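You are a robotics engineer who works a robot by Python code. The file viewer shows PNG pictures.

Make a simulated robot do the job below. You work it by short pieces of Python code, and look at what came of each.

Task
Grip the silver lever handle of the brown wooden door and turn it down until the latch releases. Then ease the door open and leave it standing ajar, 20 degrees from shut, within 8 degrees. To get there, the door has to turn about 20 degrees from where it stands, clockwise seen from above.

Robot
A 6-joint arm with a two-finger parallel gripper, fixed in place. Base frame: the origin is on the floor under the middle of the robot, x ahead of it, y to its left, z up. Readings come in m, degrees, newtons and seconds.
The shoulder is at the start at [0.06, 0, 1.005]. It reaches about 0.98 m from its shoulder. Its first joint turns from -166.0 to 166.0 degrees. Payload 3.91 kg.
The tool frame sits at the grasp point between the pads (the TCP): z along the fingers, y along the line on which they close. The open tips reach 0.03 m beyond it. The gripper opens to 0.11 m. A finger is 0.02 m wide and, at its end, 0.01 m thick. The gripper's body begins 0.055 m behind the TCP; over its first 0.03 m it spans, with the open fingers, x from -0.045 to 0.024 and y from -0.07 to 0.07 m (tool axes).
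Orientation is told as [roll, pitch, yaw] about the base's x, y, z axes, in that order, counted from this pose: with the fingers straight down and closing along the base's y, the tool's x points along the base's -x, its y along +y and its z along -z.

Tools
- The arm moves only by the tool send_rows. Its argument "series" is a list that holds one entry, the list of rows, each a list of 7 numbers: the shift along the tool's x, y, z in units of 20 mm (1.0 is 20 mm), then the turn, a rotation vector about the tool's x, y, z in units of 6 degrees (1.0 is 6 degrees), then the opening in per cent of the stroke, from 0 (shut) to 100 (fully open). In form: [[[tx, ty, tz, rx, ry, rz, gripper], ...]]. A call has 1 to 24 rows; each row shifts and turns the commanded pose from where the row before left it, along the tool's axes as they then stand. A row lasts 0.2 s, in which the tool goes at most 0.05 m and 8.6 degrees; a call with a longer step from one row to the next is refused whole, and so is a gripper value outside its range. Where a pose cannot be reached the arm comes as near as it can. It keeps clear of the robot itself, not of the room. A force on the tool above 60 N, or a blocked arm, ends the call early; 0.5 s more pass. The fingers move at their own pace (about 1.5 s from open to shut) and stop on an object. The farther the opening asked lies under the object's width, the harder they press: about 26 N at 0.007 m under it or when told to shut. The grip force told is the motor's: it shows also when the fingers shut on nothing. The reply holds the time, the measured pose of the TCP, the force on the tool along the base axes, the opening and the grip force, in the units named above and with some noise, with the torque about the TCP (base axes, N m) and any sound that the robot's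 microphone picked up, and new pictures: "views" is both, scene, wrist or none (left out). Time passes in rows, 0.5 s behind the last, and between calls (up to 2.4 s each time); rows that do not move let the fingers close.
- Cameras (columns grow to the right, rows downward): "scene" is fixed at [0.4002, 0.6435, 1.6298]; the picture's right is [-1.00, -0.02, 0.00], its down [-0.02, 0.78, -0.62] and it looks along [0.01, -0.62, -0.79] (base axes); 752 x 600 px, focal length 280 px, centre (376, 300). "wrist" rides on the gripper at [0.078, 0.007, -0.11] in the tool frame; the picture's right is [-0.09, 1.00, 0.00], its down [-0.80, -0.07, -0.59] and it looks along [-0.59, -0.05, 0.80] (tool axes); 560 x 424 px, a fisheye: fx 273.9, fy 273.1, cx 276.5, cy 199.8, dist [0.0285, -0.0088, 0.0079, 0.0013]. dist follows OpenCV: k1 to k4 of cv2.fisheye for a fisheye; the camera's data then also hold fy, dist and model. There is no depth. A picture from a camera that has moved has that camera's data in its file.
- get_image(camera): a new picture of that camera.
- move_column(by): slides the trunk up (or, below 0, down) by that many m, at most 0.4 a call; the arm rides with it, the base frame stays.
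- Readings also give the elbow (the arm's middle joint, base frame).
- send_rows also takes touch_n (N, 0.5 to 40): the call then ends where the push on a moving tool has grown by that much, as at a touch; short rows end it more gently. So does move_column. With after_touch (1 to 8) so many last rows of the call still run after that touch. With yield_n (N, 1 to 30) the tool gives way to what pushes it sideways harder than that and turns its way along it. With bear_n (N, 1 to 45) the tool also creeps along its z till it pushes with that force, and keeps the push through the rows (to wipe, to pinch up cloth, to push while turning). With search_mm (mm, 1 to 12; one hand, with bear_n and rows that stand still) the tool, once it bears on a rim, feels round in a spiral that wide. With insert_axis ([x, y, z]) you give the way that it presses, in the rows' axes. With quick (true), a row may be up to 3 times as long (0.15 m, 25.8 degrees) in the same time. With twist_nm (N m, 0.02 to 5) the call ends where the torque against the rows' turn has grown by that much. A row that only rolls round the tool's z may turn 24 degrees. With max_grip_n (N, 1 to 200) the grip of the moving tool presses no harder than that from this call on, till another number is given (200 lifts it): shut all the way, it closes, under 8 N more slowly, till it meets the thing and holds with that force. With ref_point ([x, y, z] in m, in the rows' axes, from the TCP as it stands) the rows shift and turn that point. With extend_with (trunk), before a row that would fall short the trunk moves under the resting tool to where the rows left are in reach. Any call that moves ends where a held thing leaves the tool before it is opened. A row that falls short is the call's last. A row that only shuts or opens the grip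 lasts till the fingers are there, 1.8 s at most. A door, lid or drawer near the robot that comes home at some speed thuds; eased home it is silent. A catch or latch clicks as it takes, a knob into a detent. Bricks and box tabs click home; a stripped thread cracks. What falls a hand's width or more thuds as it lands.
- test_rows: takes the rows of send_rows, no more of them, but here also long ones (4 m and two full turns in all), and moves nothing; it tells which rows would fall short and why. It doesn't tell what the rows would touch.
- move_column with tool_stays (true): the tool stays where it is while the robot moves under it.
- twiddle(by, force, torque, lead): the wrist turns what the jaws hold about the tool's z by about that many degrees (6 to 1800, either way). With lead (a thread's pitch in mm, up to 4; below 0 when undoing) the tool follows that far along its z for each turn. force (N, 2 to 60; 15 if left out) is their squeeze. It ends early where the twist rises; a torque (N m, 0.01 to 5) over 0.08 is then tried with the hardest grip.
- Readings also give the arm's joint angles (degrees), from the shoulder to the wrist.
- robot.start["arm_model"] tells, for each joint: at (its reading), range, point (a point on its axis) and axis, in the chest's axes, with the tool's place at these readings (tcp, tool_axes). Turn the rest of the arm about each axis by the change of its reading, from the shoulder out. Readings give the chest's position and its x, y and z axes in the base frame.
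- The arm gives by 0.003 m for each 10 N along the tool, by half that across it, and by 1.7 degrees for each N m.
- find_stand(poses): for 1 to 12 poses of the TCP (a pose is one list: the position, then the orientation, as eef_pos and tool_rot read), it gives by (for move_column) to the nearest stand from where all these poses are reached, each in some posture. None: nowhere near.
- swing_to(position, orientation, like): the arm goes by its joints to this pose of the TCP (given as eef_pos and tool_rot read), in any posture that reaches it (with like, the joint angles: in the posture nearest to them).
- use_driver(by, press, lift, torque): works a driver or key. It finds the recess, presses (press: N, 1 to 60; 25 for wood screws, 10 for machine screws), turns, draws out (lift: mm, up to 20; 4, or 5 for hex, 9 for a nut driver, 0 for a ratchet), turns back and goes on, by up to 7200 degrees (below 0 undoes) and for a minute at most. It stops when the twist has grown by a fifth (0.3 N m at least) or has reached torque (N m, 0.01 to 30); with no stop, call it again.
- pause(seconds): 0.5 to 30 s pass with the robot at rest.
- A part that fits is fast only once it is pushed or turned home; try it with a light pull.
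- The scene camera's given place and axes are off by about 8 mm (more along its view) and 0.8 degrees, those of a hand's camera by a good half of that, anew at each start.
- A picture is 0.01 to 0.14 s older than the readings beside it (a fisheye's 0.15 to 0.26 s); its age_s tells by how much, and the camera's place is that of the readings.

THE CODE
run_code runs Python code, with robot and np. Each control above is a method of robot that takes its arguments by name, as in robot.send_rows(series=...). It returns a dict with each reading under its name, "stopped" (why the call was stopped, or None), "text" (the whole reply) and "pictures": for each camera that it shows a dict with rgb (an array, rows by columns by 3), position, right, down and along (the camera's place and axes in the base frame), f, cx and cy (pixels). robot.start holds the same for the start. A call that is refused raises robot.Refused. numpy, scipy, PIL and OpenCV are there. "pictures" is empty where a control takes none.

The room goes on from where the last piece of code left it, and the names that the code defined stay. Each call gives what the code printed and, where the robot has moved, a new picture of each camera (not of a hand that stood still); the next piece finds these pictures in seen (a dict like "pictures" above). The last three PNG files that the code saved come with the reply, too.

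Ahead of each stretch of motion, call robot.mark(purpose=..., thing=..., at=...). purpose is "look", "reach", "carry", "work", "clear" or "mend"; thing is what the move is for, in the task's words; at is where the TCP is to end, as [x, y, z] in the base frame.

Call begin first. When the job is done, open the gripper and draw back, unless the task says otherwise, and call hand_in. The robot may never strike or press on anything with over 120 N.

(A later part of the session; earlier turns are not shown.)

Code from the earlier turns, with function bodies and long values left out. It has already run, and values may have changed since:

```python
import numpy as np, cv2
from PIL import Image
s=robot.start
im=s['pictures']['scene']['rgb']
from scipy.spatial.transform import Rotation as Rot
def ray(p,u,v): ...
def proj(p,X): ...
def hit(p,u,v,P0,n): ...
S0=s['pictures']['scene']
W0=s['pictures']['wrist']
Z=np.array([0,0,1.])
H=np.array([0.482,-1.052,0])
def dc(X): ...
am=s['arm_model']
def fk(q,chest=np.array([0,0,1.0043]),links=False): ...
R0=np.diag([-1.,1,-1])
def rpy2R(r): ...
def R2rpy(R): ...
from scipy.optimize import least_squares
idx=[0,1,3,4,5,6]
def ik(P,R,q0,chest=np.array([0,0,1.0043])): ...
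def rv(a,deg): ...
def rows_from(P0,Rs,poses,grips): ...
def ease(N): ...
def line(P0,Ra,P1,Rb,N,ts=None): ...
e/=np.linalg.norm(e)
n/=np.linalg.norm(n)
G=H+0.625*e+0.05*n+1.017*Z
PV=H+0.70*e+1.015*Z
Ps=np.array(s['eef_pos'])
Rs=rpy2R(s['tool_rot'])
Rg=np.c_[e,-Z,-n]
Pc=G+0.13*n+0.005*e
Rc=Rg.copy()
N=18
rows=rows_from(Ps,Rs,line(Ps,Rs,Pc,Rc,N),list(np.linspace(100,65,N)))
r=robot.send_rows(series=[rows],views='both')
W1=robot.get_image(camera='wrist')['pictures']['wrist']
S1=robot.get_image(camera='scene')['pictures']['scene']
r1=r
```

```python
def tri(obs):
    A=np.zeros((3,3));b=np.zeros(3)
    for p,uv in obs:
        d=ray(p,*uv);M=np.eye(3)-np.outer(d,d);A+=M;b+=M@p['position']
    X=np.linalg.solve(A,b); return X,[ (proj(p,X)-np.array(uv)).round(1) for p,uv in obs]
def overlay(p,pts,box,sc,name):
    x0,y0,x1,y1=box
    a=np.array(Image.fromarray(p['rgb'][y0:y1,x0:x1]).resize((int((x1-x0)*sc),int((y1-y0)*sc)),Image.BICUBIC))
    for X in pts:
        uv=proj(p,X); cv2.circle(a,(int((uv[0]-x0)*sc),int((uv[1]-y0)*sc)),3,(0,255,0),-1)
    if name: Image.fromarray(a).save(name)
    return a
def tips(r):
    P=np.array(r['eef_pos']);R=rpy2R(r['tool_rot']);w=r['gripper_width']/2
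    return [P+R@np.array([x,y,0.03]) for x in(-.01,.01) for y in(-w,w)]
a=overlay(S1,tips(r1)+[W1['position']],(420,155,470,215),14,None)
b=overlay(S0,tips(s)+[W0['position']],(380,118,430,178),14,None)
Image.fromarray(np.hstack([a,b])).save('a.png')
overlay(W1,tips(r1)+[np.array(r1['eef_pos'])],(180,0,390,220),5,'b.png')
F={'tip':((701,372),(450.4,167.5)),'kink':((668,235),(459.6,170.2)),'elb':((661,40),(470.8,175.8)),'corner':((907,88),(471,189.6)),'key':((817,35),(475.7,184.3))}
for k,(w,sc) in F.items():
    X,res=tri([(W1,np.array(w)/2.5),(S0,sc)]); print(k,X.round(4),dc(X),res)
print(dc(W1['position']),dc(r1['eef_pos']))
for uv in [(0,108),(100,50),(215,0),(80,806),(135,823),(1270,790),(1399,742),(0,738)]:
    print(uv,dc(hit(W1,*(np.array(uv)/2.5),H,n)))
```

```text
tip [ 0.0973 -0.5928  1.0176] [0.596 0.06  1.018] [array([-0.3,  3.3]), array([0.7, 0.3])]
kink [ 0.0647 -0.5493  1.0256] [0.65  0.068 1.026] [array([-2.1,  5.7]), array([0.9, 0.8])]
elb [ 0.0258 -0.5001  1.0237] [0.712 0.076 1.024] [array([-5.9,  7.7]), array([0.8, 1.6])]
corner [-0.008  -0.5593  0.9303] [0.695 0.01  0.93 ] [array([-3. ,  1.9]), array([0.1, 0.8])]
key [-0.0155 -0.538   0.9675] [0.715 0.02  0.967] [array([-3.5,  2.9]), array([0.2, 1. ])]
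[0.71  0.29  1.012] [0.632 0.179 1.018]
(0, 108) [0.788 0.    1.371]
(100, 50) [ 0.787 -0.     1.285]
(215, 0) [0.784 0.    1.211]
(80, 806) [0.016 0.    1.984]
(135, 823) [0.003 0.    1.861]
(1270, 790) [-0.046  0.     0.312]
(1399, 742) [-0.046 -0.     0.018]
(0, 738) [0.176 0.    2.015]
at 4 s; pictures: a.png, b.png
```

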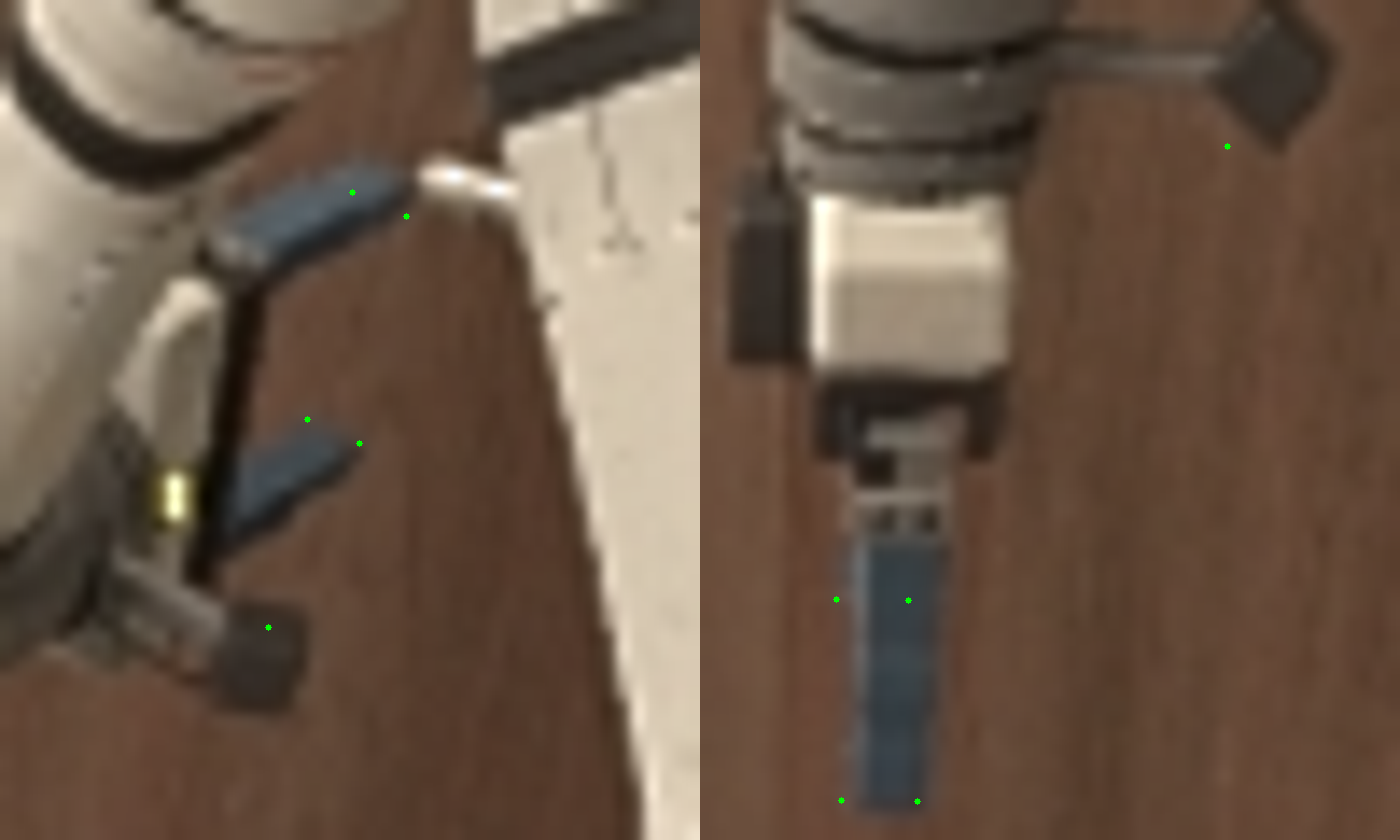

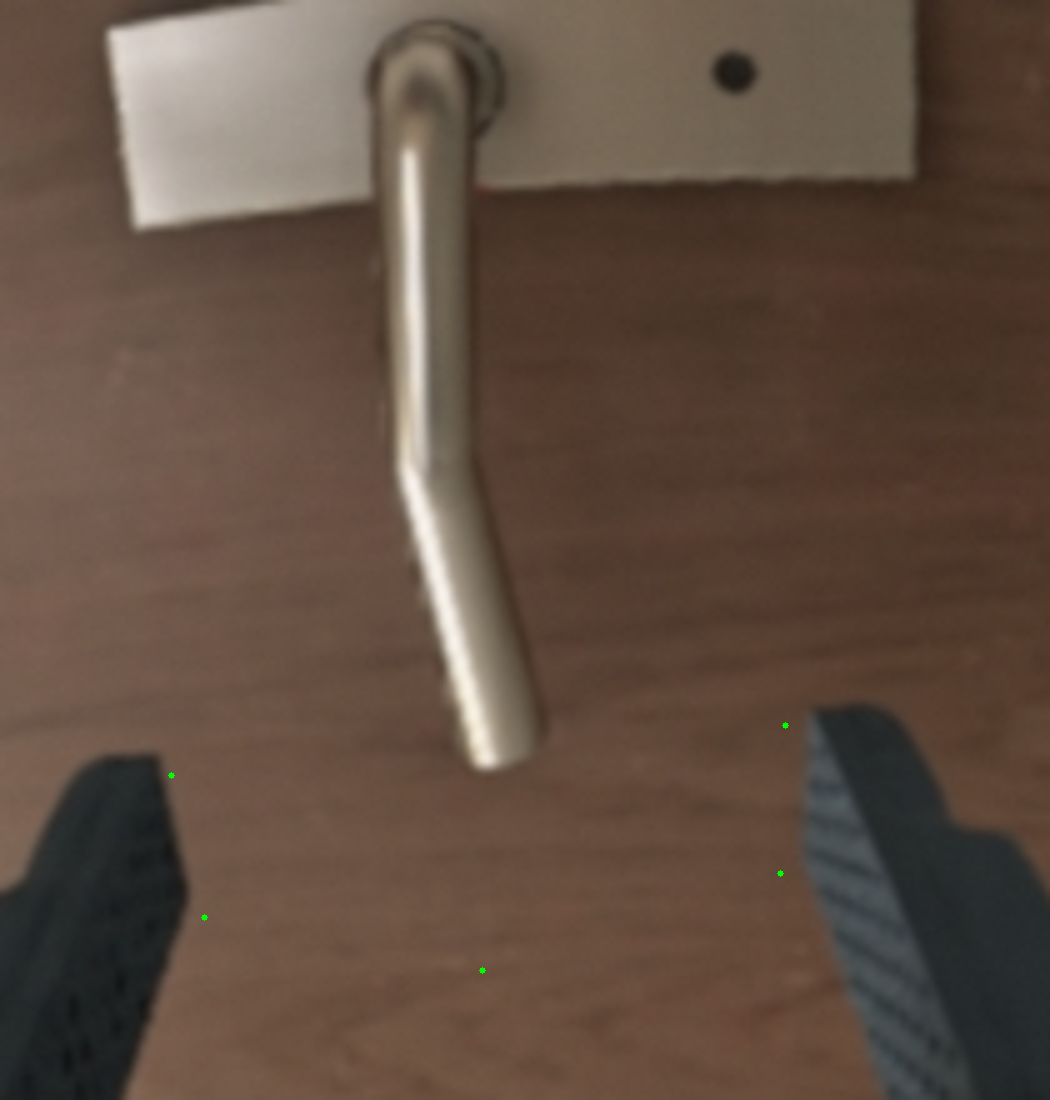

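```python
from scipy.ndimage import map_coordinates, gaussian_filter
def adj(p,x):
    B=np.c_[p['right'],p['down'],p['along']]
    B2=B@Rot.from_rotvec(x[3:6]).as_matrix()
    q=dict(p);q['position']=p['position']+B@x[:3];q['right'],q['down'],q['along']=B2.T
    return q
cams={'S0':S0,'S1':S1,'W0':W0,'W1':W1}
def cb(uv): return np.array(uv)/5+np.array([180,0])
# known points (finger tips)
t1=tips(r1); t0=tips(s)
known=[('W1',(t1[0]+t1[1])/2,cb(((187+803)/2,(893+850)/2)),1.5),('W1',(t1[2]+t1[3])/2,cb(((159+810)/2,(755+708)/2)),1.5),
 ('S1',(t1[1]+t1[3])/2,np.array([338,435])/14+[420,155],0.5),
 ('S0',(t0[1]+t0[3])/2,np.array([893-700,806])/14+[380,118],0.5)]
names=['hx','hy','ang','wd','pe','pz','off','ke','te','tz','ce','cz','kz','gap','top','cz2']
x0=np.r_[np.zeros(12),H[0],H[1],np.arctan2(e[1],e[0]),0.775,0.712,1.025,0.055,0.65,0.595,1.017,0.69,0.93,0.967,0.008,2.0,1.09]
def model(x):
    m=dict(zip(names,x[12:])); ee=np.array([np.cos(m['ang']),np.sin(m['ang']),0]);nn=np.array([ee[1],-ee[0],0]);HH=np.array([m['hx'],m['hy'],0])
    P=lambda a,b,c:HH+a*ee+b*nn+c*Z
    pts={'tip':P(m['te'],m['off'],m['tz']),'kink':P(m['ke'],m['off'],m['pz']),'elb':P(m['pe'],m['off'],m['pz']),'rose':P(m['pe'],0.008,m['pz']),
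         'corner':P(m['ce'],0.004,m['cz']),'corner2':P(m['ce'],0.004,m['cz2']),'corner3':P(2*m['pe']-m['ce'],0.004,m['cz2']),'key':P(m['pe'],0.005,m['kz']),'hb':P(0,0,m['gap']),'ht':P(0,0,m['top'])}
    lines={'bottom':(P(0,0,m['gap']),ee),'hinge':(HH,Z),'free':(P(m['wd'],0,0),Z),'top':(P(0,0,m['top']),ee)}
    return m,HH,ee,nn,pts,lines
obs=[('W1','tip',cb((503,750)),1.5),('W1','kink',cb((436,468)),1.5),('W1','elb',cb((422,78)),2),('W1','rose',cb((435,84)),1),('W1','corner',cb((915,177)),.7),('W1','corner2',cb((135,229)),.7),('W1','corner3',cb((108,30)),.7),('W1','key',cb((734,72)),.5),
 ('S0','tip',(450.2,167.9),.6),('S0','kink',(459.6,170.4),.7),('S0','elb',(470.9,176.2),.8),('S0','corner',(471,189.6),.5),('S0','key',(475.7,184.3),.6),
 ('S0','hb',(370.8,259.6),.7),('W0','hb',(146.7,86.2),1),('W1','ht',(80/2.5,804/2.5),2)]
lobs=[('S0','bottom',(330+600/8,200+672/8),.5),('S0','bottom',(330+880/8,200+880/8),.5),('W0','bottom',(800/4,2/4),1),('W0','bottom',(680/4,185/4),1),
 ('S0','hinge',(340+178/7,10/7),.7),('S0','hinge',(340+200/7,1000/7),.7),('W0','hinge',(2/4,790/4),1),('W0','hinge',(300/4,535/4),1),
 ('W1','hinge',(1270/2.5,788/2.5),1),('W1','hinge',(135/2.5,821/2.5),1),('W1','free',(1/2.5,108/2.5),1),('W1','free',(215/2.5,1/2.5),1),('S0','free',(553,0),1),('S0','free',(521.5,95),1),('W1','top',(1/2.5,736/2.5),1.5)]
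def resid(x,show=False):
    m,HH,ee,nn,pts,lines=model(x)
    C={k:adj(p,x[:6] if k[0]=='S' else x[6:12]) for k,p in cams.items()}
    R=[x[:3]/[.006,.006,.01],x[3:6]/np.radians(.6),x[6:9]/.004,x[9:12]/np.radians(.45),[(m['gap']-.008)/.004]]
    for c,X,uv,sg in known:
        R.append((proj(C[c],X)-uv)/sg)
        if show: print(c,'known',(R[-1]*sg).round(1))
    for c,k,uv,sg in obs:
        R.append((proj(C[c],pts[k])-np.array(uv))/sg)
        if show: print(c,k,(R[-1]*sg).round(1))
    for c,k,uv,sg in lobs:
        P0,d=lines[k];nv=np.cross(P0-C[c]['position'],d);nv/=np.linalg.norm(nv)
        R.append([ray(C[c],*uv)@nv*280/sg])
        if show: print(c,k,round(R[-1][0]*sg,1))
    return np.concatenate(R)
def solve():
    global sol
    sol=least_squares(resid,x0,x_scale='jac'); resid(sol.x,True)
    sd=np.sqrt(np.diag(np.linalg.inv(sol.jac.T@sol.jac)))
    print('scene',sol.x[:3].round(4),np.degrees(sol.x[3:6]).round(2),'wrist',sol.x[6:9].round(4),np.degrees(sol.x[9:12]).round(2))
    m,HH,ee,nn,pts,lines=model(sol.x)
    print({k:(round(v,4),round(q,4)) for (k,v),q in zip(m.items(),sd[12:])},np.degrees(m['ang']))
    for k,v in pts.items(): print(k,v.round(4),dc(v))
    return m,HH,ee,nn,pts
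np.set_printoptions(legacy='1.25',suppress=True)
m,HH,ee,nn,pts=solve()
```

```text
W1 known [0.6 0.9]
W1 known [ 0.  -1.8]
S1 known [-0.3 -0.6]
S0 known [-0.5 -0.3]
W1 tip [-0.4  0.4]
W1 kink [2.8 0.5]
W1 elb [-1.8  0.3]
W1 rose [-1.2  0.6]
W1 corner [-0.  -0.1]
W1 corner2 [ 0.2 -0.3]
W1 corner3 [-0.2 -0.1]
W1 key [0.  0.2]
S0 tip [0.1 0.4]
S0 kink [0.5 1.1]
S0 elb [1.3 0.5]
S0 corner [-0.5 -0.1]
S0 key [ 0.5 -0.2]
S0 hb [0.2 0.2]
W0 hb [-0.5 -0. ]
W1 ht [-0.9  0.4]
S0 bottom -0.3
S0 bottom 0.2
W0 bottom -0.6
W0 bottom 0.3
S0 hinge 0.1
S0 hinge 0.1
W0 hinge 0.2
W0 hinge 0.2
W1 hinge -0.4
W1 hinge -0.2
W1 free 0.8
W1 free -0.7
S0 free -0.2
S0 free 0.3
W1 top -1.0
scene [-0.0029 -0.001  -0.0126] [-0.28 -0.04  0.13] wrist [-0.0006  0.0011  0.0054] [-0.26 -0.07 -0.71]
{'hx': (0.4859, 0.0029), 'hy': (-1.0463, 0.0053), 'ang': (2.3671, 0.0059), 'wd': (0.7741, 0.0051), 'pe': (0.7116, 0.0048), 'pz': (1.0231, 0.0009), 'off': (0.0629, 0.0039), 'ke': (0.6497, 0.0052), 'te': (0.5986, 0.0053), 'tz': (1.0188, 0.0013), 'ce': (0.6915, 0.0048), 'cz': (0.9318, 0.0014), 'kz': (0.9668, 0.001), 'gap': (0.0084, 0.0038), 'top': (1.9871, 0.0152), 'cz2': (1.0819, 0.0012)} 135.6222648593245
tip [ 0.1021 -0.5826  1.0188] [0.6   0.07  1.019]
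kink [ 0.0656 -0.547   1.0231] [0.651 0.07  1.023]
elb [ 0.0213 -0.5037  1.0231] [0.713 0.071 1.023]
rose [-0.0171 -0.5429  1.0231] [0.713 0.016 1.023]
corner [-0.0056 -0.5598  0.9318] [0.693 0.012 0.932]
corner2 [-0.0056 -0.5598  1.0819] [0.693 0.012 1.082]
corner3 [-0.0342 -0.5318  1.0819] [0.733 0.012 1.082]
key [-0.0192 -0.5451  0.9668] [0.713 0.013 0.967]
hb [ 0.4859 -1.0463  0.0084] [0.001 0.007 0.008]
ht [ 0.4859 -1.0463  1.9871] [0.001 0.007 1.987]
at 4 s; pictures: none, as the robot has not moved
```

```python
H,e,n=HH,ee,nn
Rg=np.c_[e,-Z,-n]
G=H+0.624*e+0.063*n+1.0222*Z
Rg1=rv(n,8)@Rg
P2=G+0.045*n
N=7
rows=rows_from(Pc,Rc,line(Pc,Rc,P2,Rg1,N),list(np.linspace(63,50,N)))
robot.mark(purpose="reach",thing="silver lever handle",at=[float(x) for x in G])
r2=robot.send_rows(series=[rows]); print(r2['text'],r2['stopped']); Pc,Rc=P2,Rg1
print(Pc,R2rpy(Rc))
W2=robot.get_image(camera='wrist')['pictures']['wrist']; S2=robot.get_image(camera='scene')['pictures']['scene']
overlay(adj(W2,sol.x[6:12]),list(pts.values())+tips(r2)+[G],(160,0,420,250),5,'a.png')
overlay(adj(S2,sol.x[:6]),list(pts.values())+tips(r2),(410,130,500,220),11,'b.png');
```

```text
clock: 6.5
eef_pos: [0.1143, -0.5327, 1.0216]
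tool_rot: [-89.9, 8.2, -44.5]
wrist_force: [-0.1, 0.1, 0.0]
torque: [0.02, -0.01, -0.01]
gripper_width: 0.0541
finger_force: 0.0
joint angles: [62.9, 29.6, 0.0, 123.3, -106.5, 81.7, 56.0]
elbow: [0.1656, -0.2048, 1.3356]
joints allow a turn about the tool's z of: [110.0, -220.0]
trunk travel left (down, up): [-0.43, 0.18]
chest position: [-0.0001, 0.0003, 1.0043]
chest axes: [[1.0, 0.0004, 0.0001], [-0.0004, 1.0, 0.0], [-0.0001, 0.0, 1.0]] None
[ 0.1154339 -0.5326745  1.0222   ] [-90.           8.         -44.37773514]
at 7 s; pictures: scene, wrist, a.png, b.png
```

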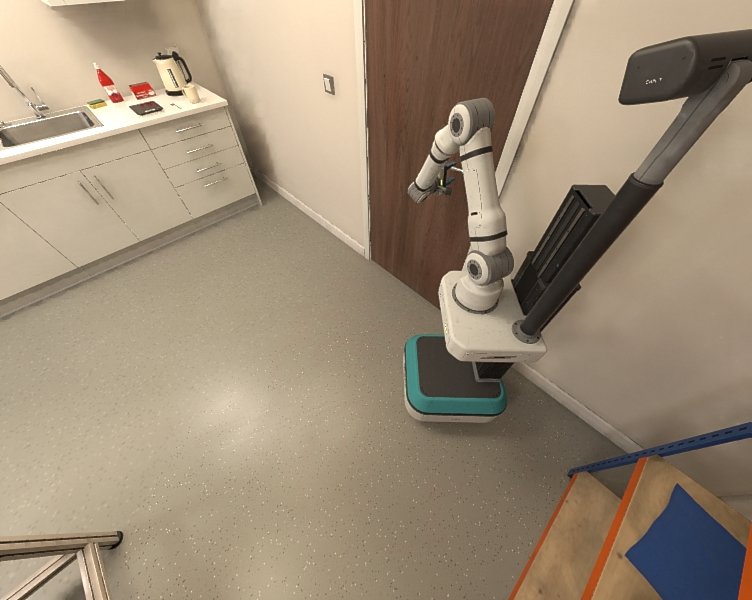

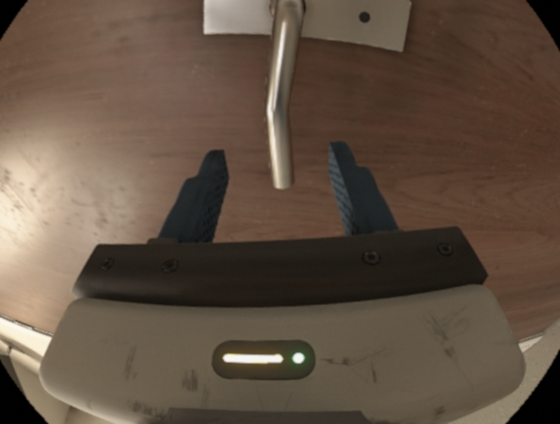

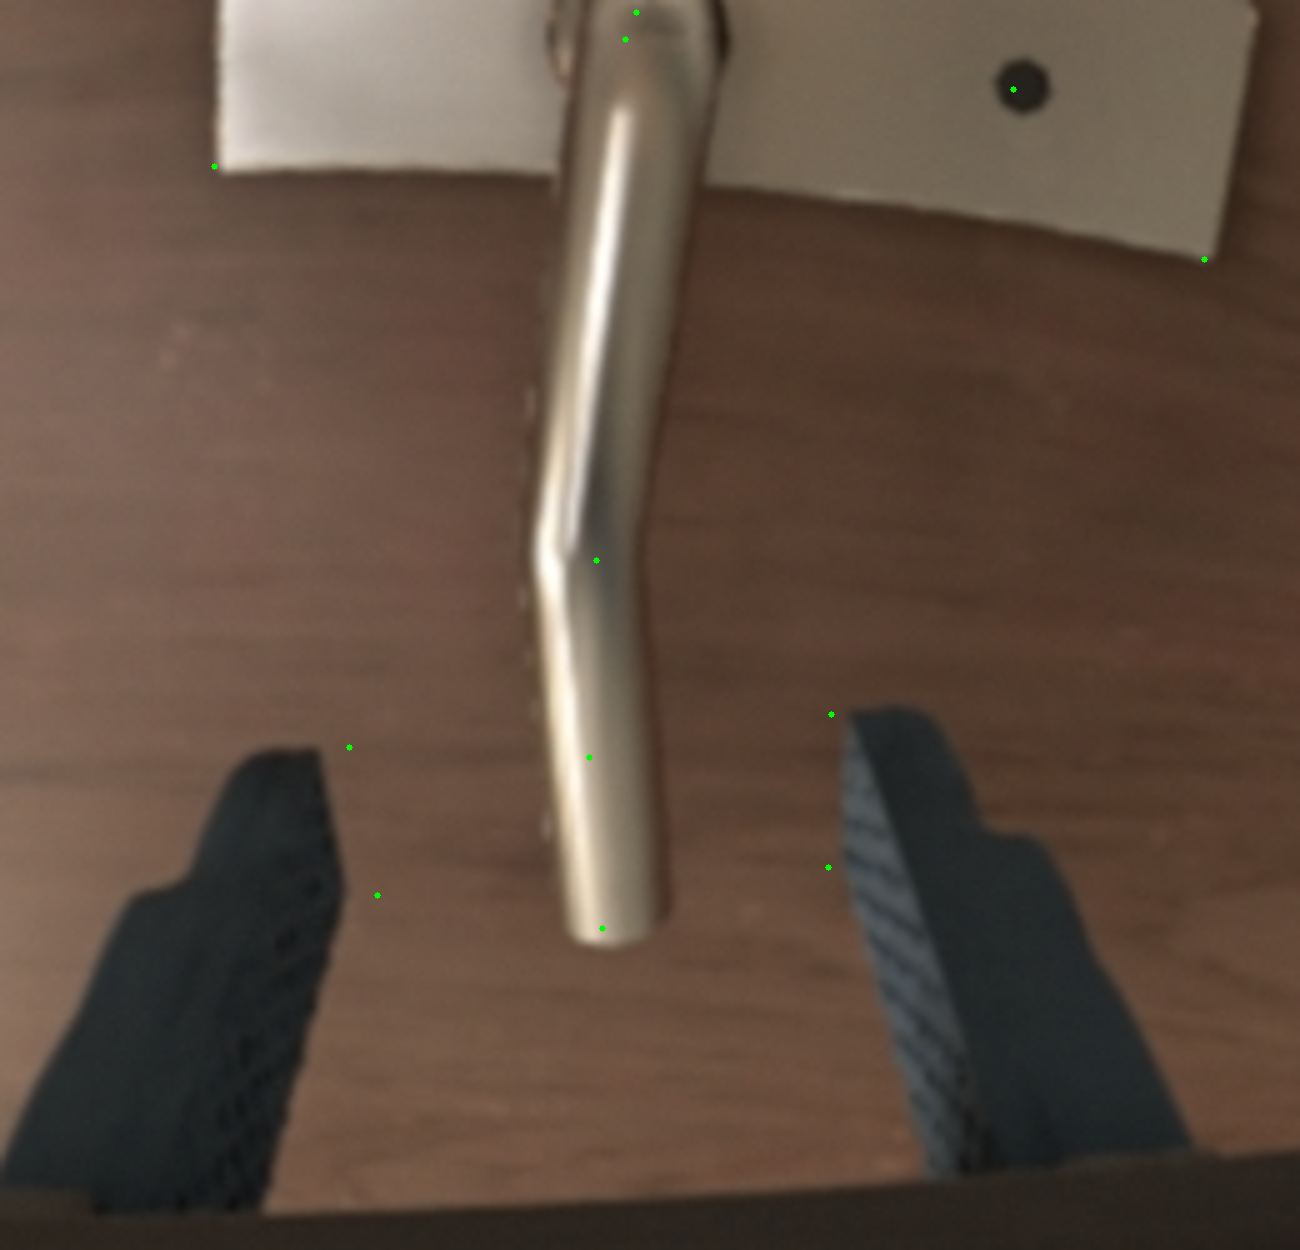

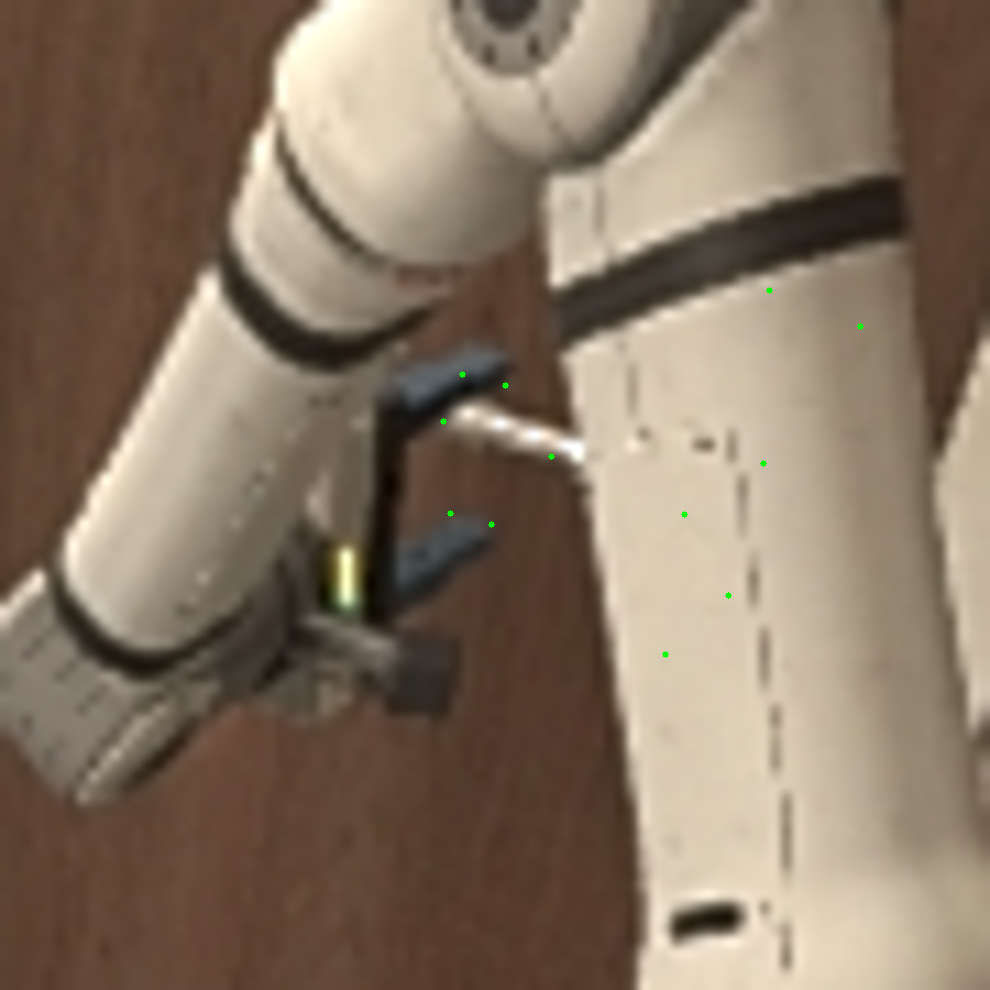

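```python
cams['W2']=W2
def c2(uv): return np.array(uv)/5+np.array([160,0])
t2=tips(r2)
known+=[('W2',(t2[0]+t2[1])/2,c2(((343+843)/2,(885+855)/2)),1.5),('W2',(t2[2]+t2[3])/2,c2(((317+847)/2,(748+712)/2)),1.5)]
obs+=[('W2','tip',c2((618,918)),1.5),('W2','kink',c2((586,555)),1.5),('W2','rose',c2((639,35)),1.5),('W2','corner',c2((1214,260)),.7),('W2','corner2',c2((219,172)),.7),('W2','key',c2((1023,86)),.5)]
names.append('kzz'); x0=np.r_[sol.x,1.025]
_model=model
def model(x):
    m,HH,ee,nn,pts,lines=_model(x); pts['kink'][2]=m['kzz']; return m,HH,ee,nn,pts,lines
m,HH,ee,nn,pts=solve()
A1=adj(W1,sol.x[6:12]);A2=adj(W2,sol.x[6:12])
for k in ('tip','kink','corner','corner2','key','rose'):
    o=[({'W1':A1,'W2':A2}[c],uv) for c,kk,uv,sg in obs if kk==k and c in('W1','W2')]
    X,res=tri(o);print(k,dc(X),res)
print('dia',np.linalg.norm(pts['kink']-A2['position'])*(108/5)/274)
```

```text
W1 known [0.1 0.7]
W1 known [-0.7 -1.9]
S1 known [-0.1 -0.9]
S0 known [-0.4 -0.3]
W2 known [1.2 1.9]
W2 known [ 0.6 -0.4]
W1 tip [ 0.8 -0.7]
W1 kink [0.5 0.2]
W1 elb [0.2 0.5]
W1 rose [0.  0.4]
W1 corner [ 0.4 -0.1]
W1 corner2 [0.5 0. ]
W1 corner3 [-0.2 -0.5]
W1 key [ 0.5 -0.2]
S0 tip [0.4 0.5]
S0 kink [0.8 0.6]
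S0 elb [1.3 0.8]
S0 corner [-0.8  0. ]
S0 key [0.2 0. ]
S0 hb [0.5 0.2]
W0 hb [-0.7  0.2]
W1 ht [-0.6  1.2]
W2 tip [-1.1  1. ]
W2 kink [-0.6  0.4]
W2 rose [-0.4  0.6]
W2 corner [-0.4  0. ]
W2 corner2 [-0.4 -0.7]
W2 key [-0.5  0.4]
S0 bottom -0.3
S0 bottom 0.1
W0 bottom -1.1
W0 bottom 0.1
S0 hinge 0.0
S0 hinge -0.1
W0 hinge 0.3
W0 hinge 0.3
W1 hinge -1.3
W1 hinge 0.3
W1 free 0.9
W1 free -0.9
S0 free 0.2
S0 free 0.7
W1 top -0.3
scene [-0.004  -0.0044 -0.0093] [-0.38 -0.04  0.29] wrist [-0.0003  0.0014  0.0049] [-0.18 -0.06 -0.49]
{'hx': (0.4833, 0.0027), 'hy': (-1.0436, 0.0051), 'ang': (2.3602, 0.0053), 'wd': (0.7703, 0.0049), 'pe': (0.7082, 0.0048), 'pz': (1.0209, 0.0008), 'off': (0.0594, 0.0036), 'ke': (0.6471, 0.0051), 'te': (0.5966, 0.0052), 'tz': (1.0172, 0.0009), 'ce': (0.6882, 0.0048), 'cz': (0.9317, 0.0012), 'kz': (0.9662, 0.0009), 'gap': (0.0095, 0.0037), 'top': (1.9838, 0.0145), 'cz2': (1.0796, 0.0009), 'kzz': (1.0243, 0.0008)} 135.2306525730156
tip [ 0.1016 -0.5813  1.0172] [0.6   0.064 1.017]
kink [ 0.0657 -0.5457  1.0243] [0.65  0.064 1.024]
elb [ 0.0223 -0.5026  1.0209] [0.712 0.064 1.021]
rose [-0.0139 -0.5391  1.0209] [0.712 0.013 1.021]
corner [-0.0024 -0.5561  0.9317] [0.692 0.009 0.932]
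corner2 [-0.0024 -0.5561  1.0796] [0.692 0.009 1.08 ]
corner3 [-0.0309 -0.5278  1.0796] [0.732 0.009 1.08 ]
key [-0.016  -0.5412  0.9662] [0.712 0.01  0.966]
hb [ 0.4833 -1.0436  0.0095] [0.004 0.    0.01 ]
ht [ 0.4833 -1.0436  1.9838] [0.004 0.    1.984]
tip [0.599 0.062 1.017] [array([ 0.9, -0.6]), array([-1.2,  0.7])]
kink [0.652 0.069 1.024] [array([ 0.2, -0.3]), array([-0.4,  0.4])]
corner [0.692 0.014 0.934] [array([-0. , -0.1]), array([0. , 0.2])]
corner2 [ 0.685 -0.142  1.118] [array([ 0.1, -0. ]), array([-0.1,  0.1])]
key [0.712 0.017 0.968] [array([-0.1, -0.1]), array([0.1, 0.3])]
rose [0.712 0.017 1.021] [array([-0.,  0.]), array([0., 0.])]
dia 0.01261775091178614
at 7 s; pictures: none, as the robot has not moved
```

```python
H,e,n=HH,ee,nn
Rg=np.c_[e,-Z,-n]; Rg1=rv(n,8)@Rg
G=H+0.620*e+0.058*n+1.0207*Z
PV=H+0.7082*e+1.021*Z
N=6
rows=rows_from(Pc,Rc,line(Pc,Rc,G,Rg1,N),[50,48,45,42,38,34])+[[0,0,0,0,0,0,0]]+[[0,0,0,0,0,0,0]]*2
robot.mark(purpose="reach",thing="silver lever handle",at=[float(x) for x in G])
r3=robot.send_rows(series=[rows]); print(r3['text'],r3['stopped']); Pc,Rc=G.copy(),Rg1.copy()
print(Pc,R2rpy(Rc))
W3=robot.get_image(camera='wrist')['pictures']['wrist']
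overlay(adj(W3,sol.x[6:12]),list(pts.values())+[G],(160,0,420,270),4,'a.png');
```

```text
clock: 9.2
eef_pos: [0.0823, -0.5654, 1.0198]
tool_rot: [-89.9, 8.3, -45.0]
wrist_force: [0.1, -1.5, 0.9]
mean force: [0.26, -0.32, 1.16]
torque: [0.0, -0.02, 0.0]
gripper_width: 0.0159
finger_force: 26.1
joint angles: [68.3, 31.4, 0.0, 119.8, -110.7, 79.0, 55.0]
elbow: [0.1452, -0.2226, 1.325]
joints allow a turn about the tool's z of: [110.0, -220.0]
trunk travel left (down, up): [-0.43, 0.18]
chest position: [-0.0001, 0.0003, 1.0044]
chest axes: [[1.0, 0.0003, 0.0], [-0.0003, 1.0, 0.0], [0.0, 0.0, 1.0]] None
[ 0.08400218 -0.56574249  1.0207    ] [-90.           8.         -44.76934743]
at 9 s; pictures: scene, wrist, a.png
```

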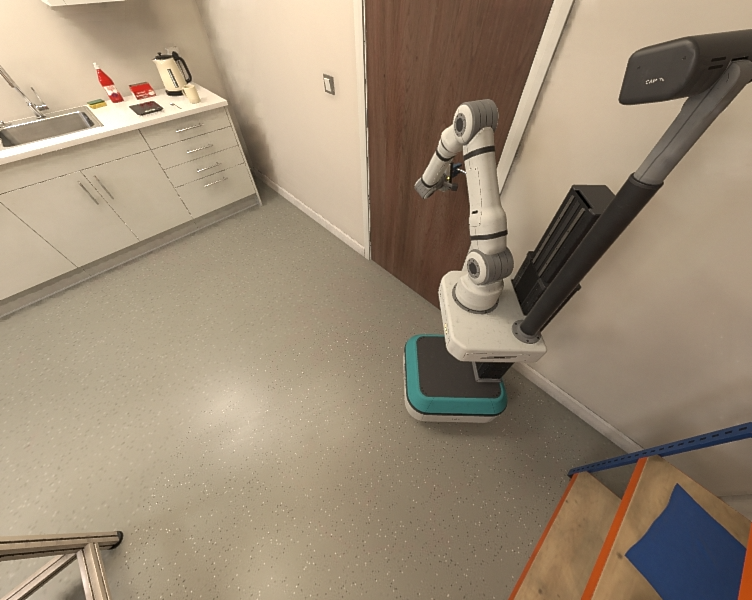

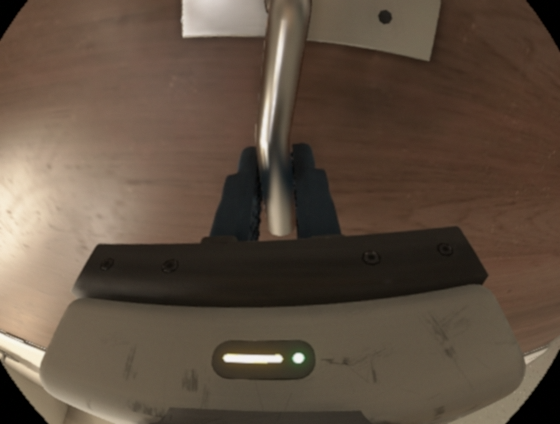

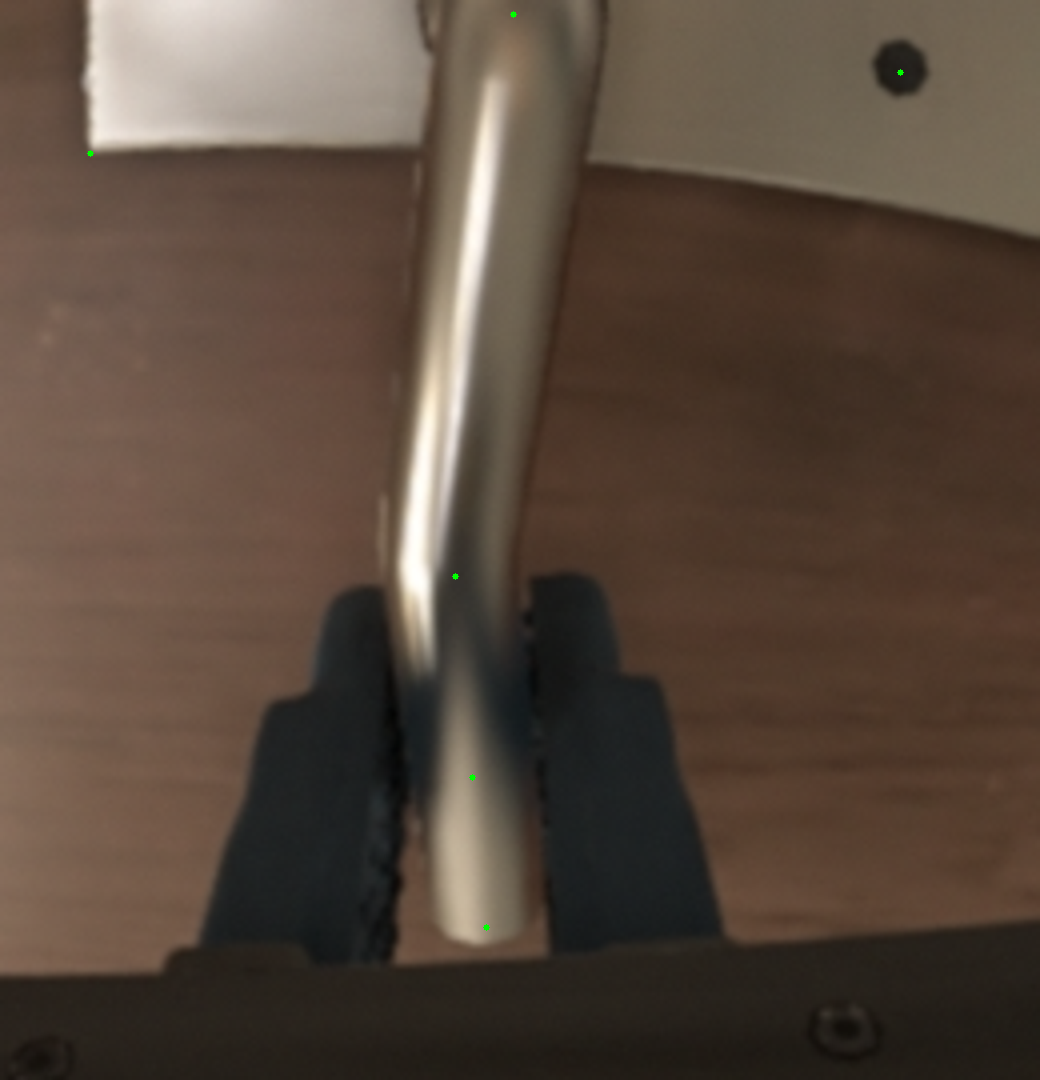

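```python
def pose(th,ph,back=0):
    Rl=rv(n,th); Rd=rv(Z,-ph) 
    return H+Rd@(PV+Rl@(G-PV)+back*n-H),Rd@Rl@Rg1
def state(r):
    P=np.array(r['eef_pos']);R=rpy2R(r['tool_rot'])
    x=least_squares(lambda x:pose(*x)[0]-P,[10,0]).x
    Rd=rv(Z,-x[1]);Rl=rv(n,x[0]);Fv=np.array(r.get('mean force',r['wrist_force']));T=np.array(r['torque'])
    print('lever %.1f door %.1f'%tuple(x),'res',(pose(*x)[0]-P).round(4),'F up %.1f radial(out) %.1f normal %.1f'%(Fv@(Rd@Rl@Z),Fv@(Rd@Rl@-e),Fv@(Rd@n)),'Tn %.2f'%(T@(Rd@n)),'rot err',np.degrees(Rot.from_matrix(pose(*x)[1].T@R).as_rotvec()).round(1))
    return x
ths=[2,6,10,14,18,22,25,27]
rows=rows_from(Pc,Rc,[pose(t,0) for t in ths],[0]*len(ths))
robot.mark(purpose="work",thing="silver lever handle",at=[float(x) for x in pose(40,0)[0]])
r4=robot.send_rows(series=[rows],touch_n=32); print(r4['text'],r4['stopped']); Pc,Rc=pose(27,0)
state(r4);
```

```text
clock: 11.6
eef_pos: [0.0768, -0.5578, 0.9827]
tool_rot: [-90.0, 35.2, -44.8]
wrist_force: [2.8, -2.5, 3.3]
torque: [0.13, 0.08, -0.09]
gripper_width: 0.0159
finger_force: 25.6
joint angles: [68.8, 35.7, 0.0, 121.4, -112.2, 80.9, 33.6]
elbow: [0.159, -0.2447, 1.3075]
joints allow a turn about the tool's z of: [130.0, -200.0]
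trunk travel left (down, up): [-0.43, 0.18]
chest position: [0.0001, 0.0002, 1.0044]
chest axes: [[1.0, 0.0003, -0.0002], [-0.0003, 1.0, 0.0001], [0.0002, -0.0001, 1.0]] None
lever 26.1 door 0.0 res [ 0.001  -0.0012 -0.0008] F up 4.6 radial(out) 1.9 normal 0.2 Tn 0.15 rot err [ 0.  -0.  -1.1]
at 12 s; pictures: scene, wrist
```

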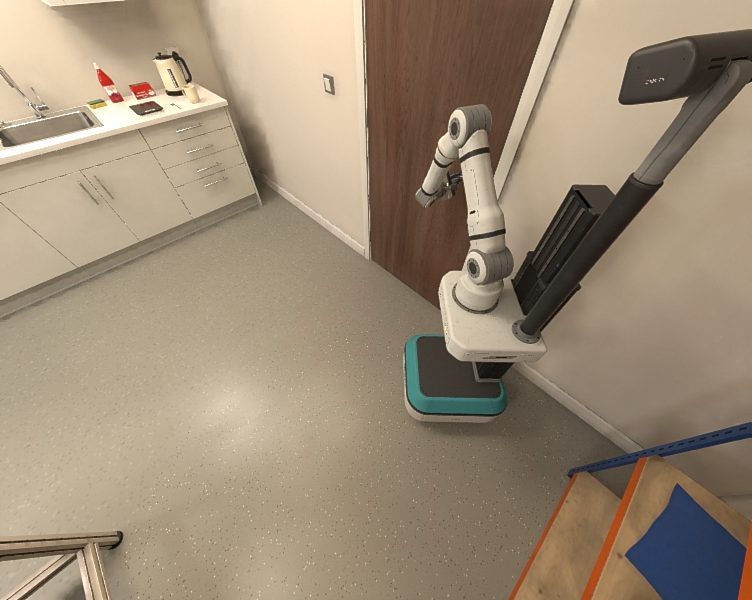

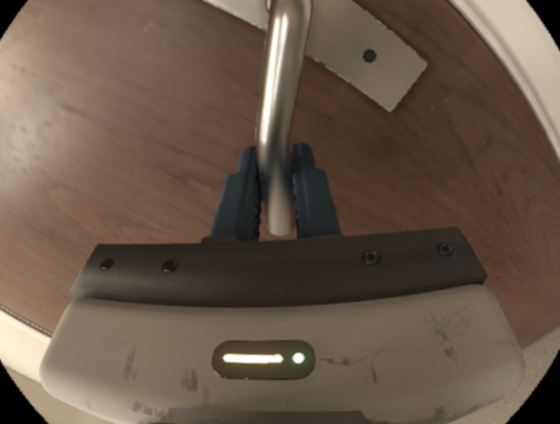

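```python
ths=list(np.arange(28.5,56,1.5))
rows=rows_from(Pc,Rc,[pose(t,0) for t in ths],[0]*len(ths))
robot.mark(purpose="work",thing="silver lever handle",at=[float(x) for x in pose(45,0)[0]])
r5=robot.send_rows(series=[rows],touch_n=6); print(r5['text'],r5['stopped'])
x5=state(r5)
```

```text
clock: 14.3
eef_pos: [0.0691, -0.5504, 0.9645]
tool_rot: [-90.6, 48.2, -44.9]
wrist_force: [0.2, -1.0, 1.8]
torque: [-0.06, -0.1, 0.0]
gripper_width: 0.0159
finger_force: 25.7
joint angles: [69.4, 37.3, 0.0, 123.0, -113.6, 82.2, 23.8]
elbow: [0.1581, -0.2567, 1.2989]
joints allow a turn about the tool's z of: [140.0, -190.0]
trunk travel left (down, up): [-0.43, 0.18]
chest position: [-0.0001, 0.0003, 1.0043]
chest axes: [[1.0, 0.0002, -0.0001], [-0.0002, 1.0, 0.0], [0.0001, 0.0, 1.0]]
stopped in row 11: the force on the tool changed by as much as was asked; the commanded pose now lies on the row's line, as far along as the tool got stopped in row 11: the force on the tool changed by as much as was asked; the commanded pose now lies on the row's line, as far along as the tool got
lever 40.0 door 0.0 res [ 0.0004 -0.0004 -0.0005] F up 1.9 radial(out) -0.5 normal -0.6 Tn -0.11 rot err [ 0.5  0.1 -0.2]
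at 14 s; pictures: scene, wrist
```

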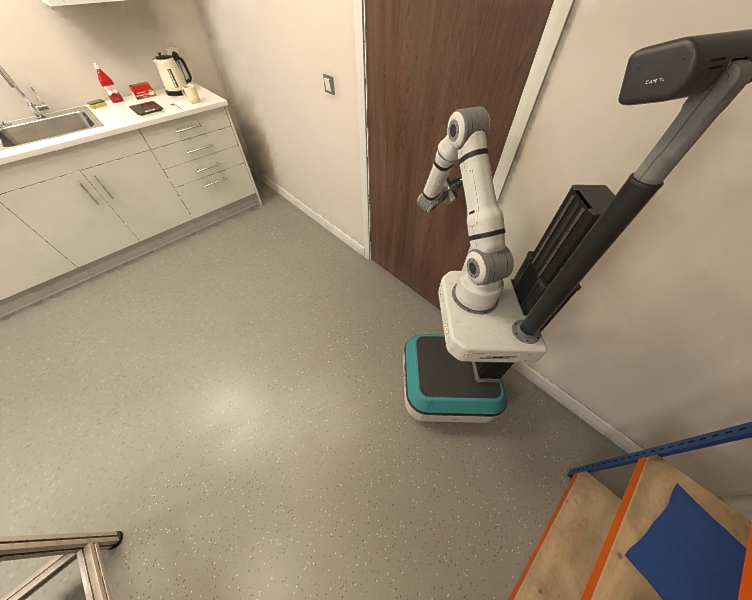

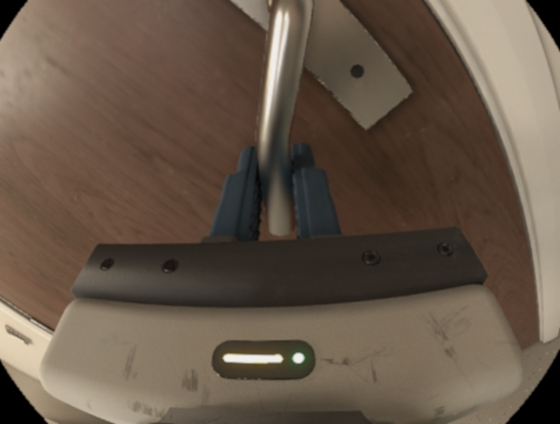

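```python
Pc,Rc=pose(40,0)
phs=[0.2,0.55,1.0,1.45,1.9,2.35,2.8,3.25,3.7,4.15,4.6,5.0]
rows=rows_from(Pc,Rc,[pose(40,p) for p in phs],[0]*len(phs))
robot.mark(purpose="work",thing="brown wooden door",at=[float(x) for x in pose(0,20)[0]])
r6=robot.send_rows(series=[rows],touch_n=14); print(r6['text'],r6['stopped'])
if not r6['stopped']: Pc,Rc=pose(40,5)
x6=state(r6)
```

```text
clock: 17.3
eef_pos: [0.113, -0.5177, 0.965]
tool_rot: [-90.4, 48.0, -49.9]
wrist_force: [1.0, -0.7, 2.9]
torque: [-0.1, -0.02, -0.06]
gripper_width: 0.0159
finger_force: 26.8
joint angles: [61.5, 37.6, 0.0, 122.2, -101.3, 86.2, 22.1]
elbow: [0.1941, -0.2434, 1.2991]
joints allow a turn about the tool's z of: [150.0, -190.0]
trunk travel left (down, up): [-0.43, 0.18]
chest position: [-0.0, 0.0003, 1.0044]
chest axes: [[1.0, 0.0001, -0.0001], [-0.0001, 1.0, 0.0], [0.0001, 0.0, 1.0]] None
lever 39.4 door 4.9 res [ 0.0002 -0.0002 -0.0002] F up 3.0 radial(out) -0.9 normal 0.3 Tn -0.09 rot err [ 0.2  0.2 -0.6]
at 17 s; pictures: scene, wrist
```

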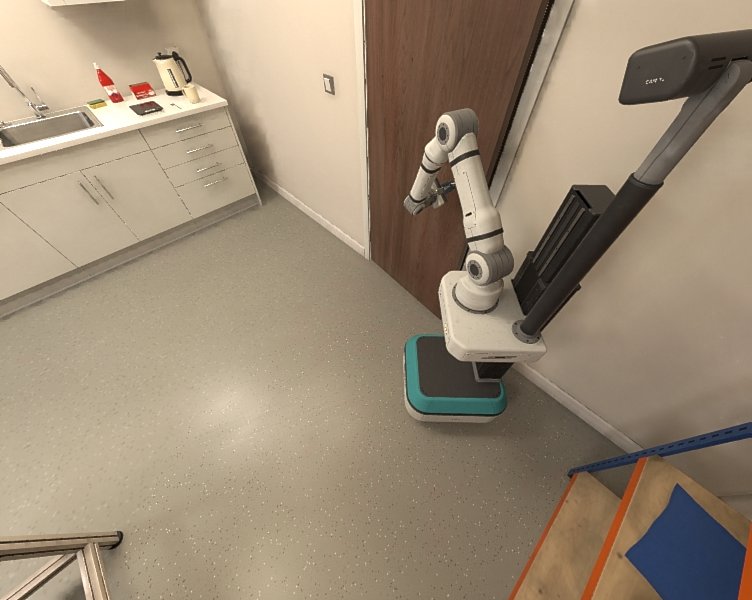

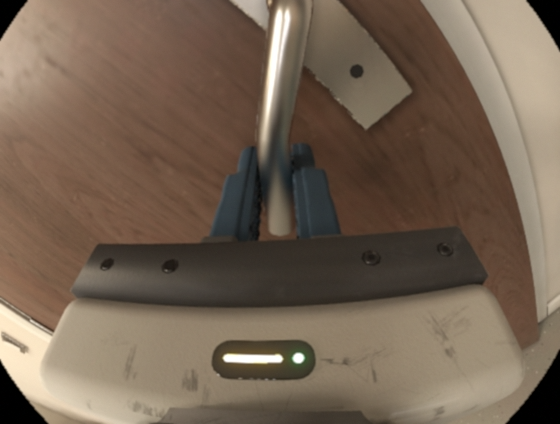

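```python
N=24
t=np.arange(1,N+1)/N
sm=lambda u:(lambda v:v*v*(3-2*v))(np.clip(u,0,1))
ps=[pose(40*(1-sm((u-0.15)/0.8)),5+15.1*sm(u)) for u in t]
rows=rows_from(Pc,Rc,ps,[0]*N)
chk=rows_from(Pc,Rc,ps[1::2]+[pose(0,20.1,b) for b in (0.03,0.06,0.09,0.11)],[0]*12+[50]*4)
tt=robot.test_rows(series=[chk])['text']; print(tt)
if 'every row is in reach' in tt:
    robot.mark(purpose="work",thing="brown wooden door",at=[float(x) for x in ps[-1][0]])
    r7=robot.send_rows(series=[rows]); print(r7['text'],r7['stopped'])
    if not r7['stopped']: Pc,Rc=ps[-1]
    x7=state(r7)
```

```text
every row is in reach
clock: 22.4
eef_pos: [0.2716, -0.4563, 1.0198]
tool_rot: [-90.3, 8.3, -65.0]
wrist_force: [-1.3, 5.8, 1.2]
torque: [0.0, -0.06, -0.14]
gripper_width: 0.0159
finger_force: 26.4
joint angles: [43.0, 39.9, 0.0, 102.2, -72.5, 103.5, 45.8]
elbow: [0.2699, -0.1941, 1.2884]
joints allow a turn about the tool's z of: [120.0, -210.0]
trunk travel left (down, up): [-0.43, 0.18]
chest position: [-0.0003, 0.0003, 1.0038]
chest axes: [[1.0, 0.0001, 0.0001], [-0.0001, 1.0, -0.0007], [-0.0001, 0.0007, 1.0]]
heard: thud None
lever 0.6 door 20.1 res [ 0.0005 -0.0015 -0.    ] F up 1.1 radial(out) -5.8 normal 1.3 Tn -0.03 rot err [0.3 0.2 0.3]
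at 22 s; pictures: scene, wrist
```

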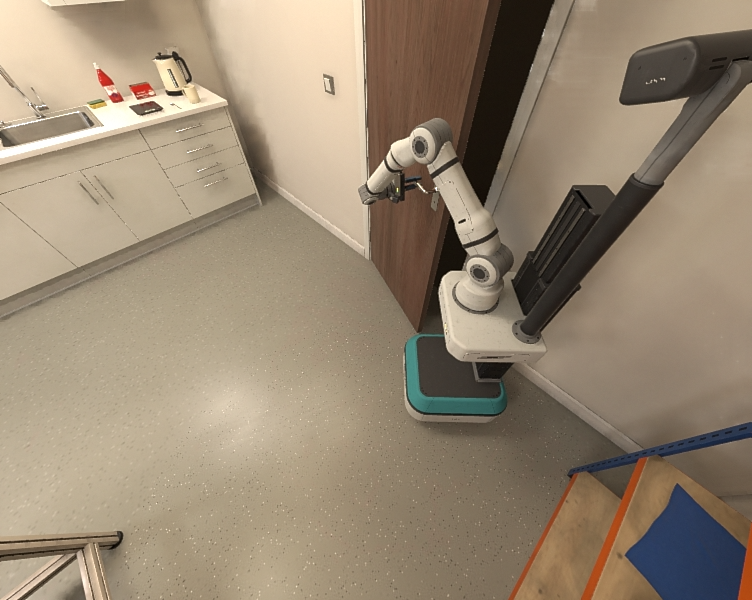

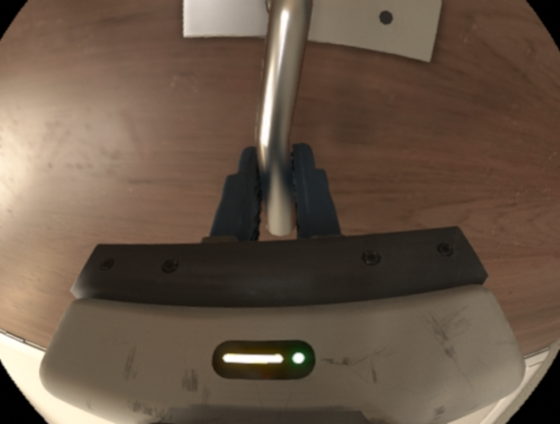

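```python
S7=robot.get_image(camera='scene')['pictures']['scene']
a=S0['rgb'].astype(float);b=S7['rgb'].astype(float)
d=np.abs(gaussian_filter(a-b,(0.8,0.8,0))).max(2)
Image.fromarray(np.clip(d*5,0,255).astype(np.uint8)).resize((1128,900)).save('a.png')
SA=adj(S7,sol.x[:6])
ptsd=[H+rv(Z,-ph)@(e*w)+0.0095*Z for ph in (0,12,20,28) for w in (0,0.2,0.4,0.6,0.77)]
overlay(SA,ptsd,(340,220,540,430),5,'b.png')
Image.fromarray(np.vstack([S0['rgb'][30:140,0:260],S7['rgb'][30:140,0:260]])).resize((1170,990),Image.BICUBIC).save('c.png')
```

```text
at 22 s; pictures: a.png, b.png, c.png
```

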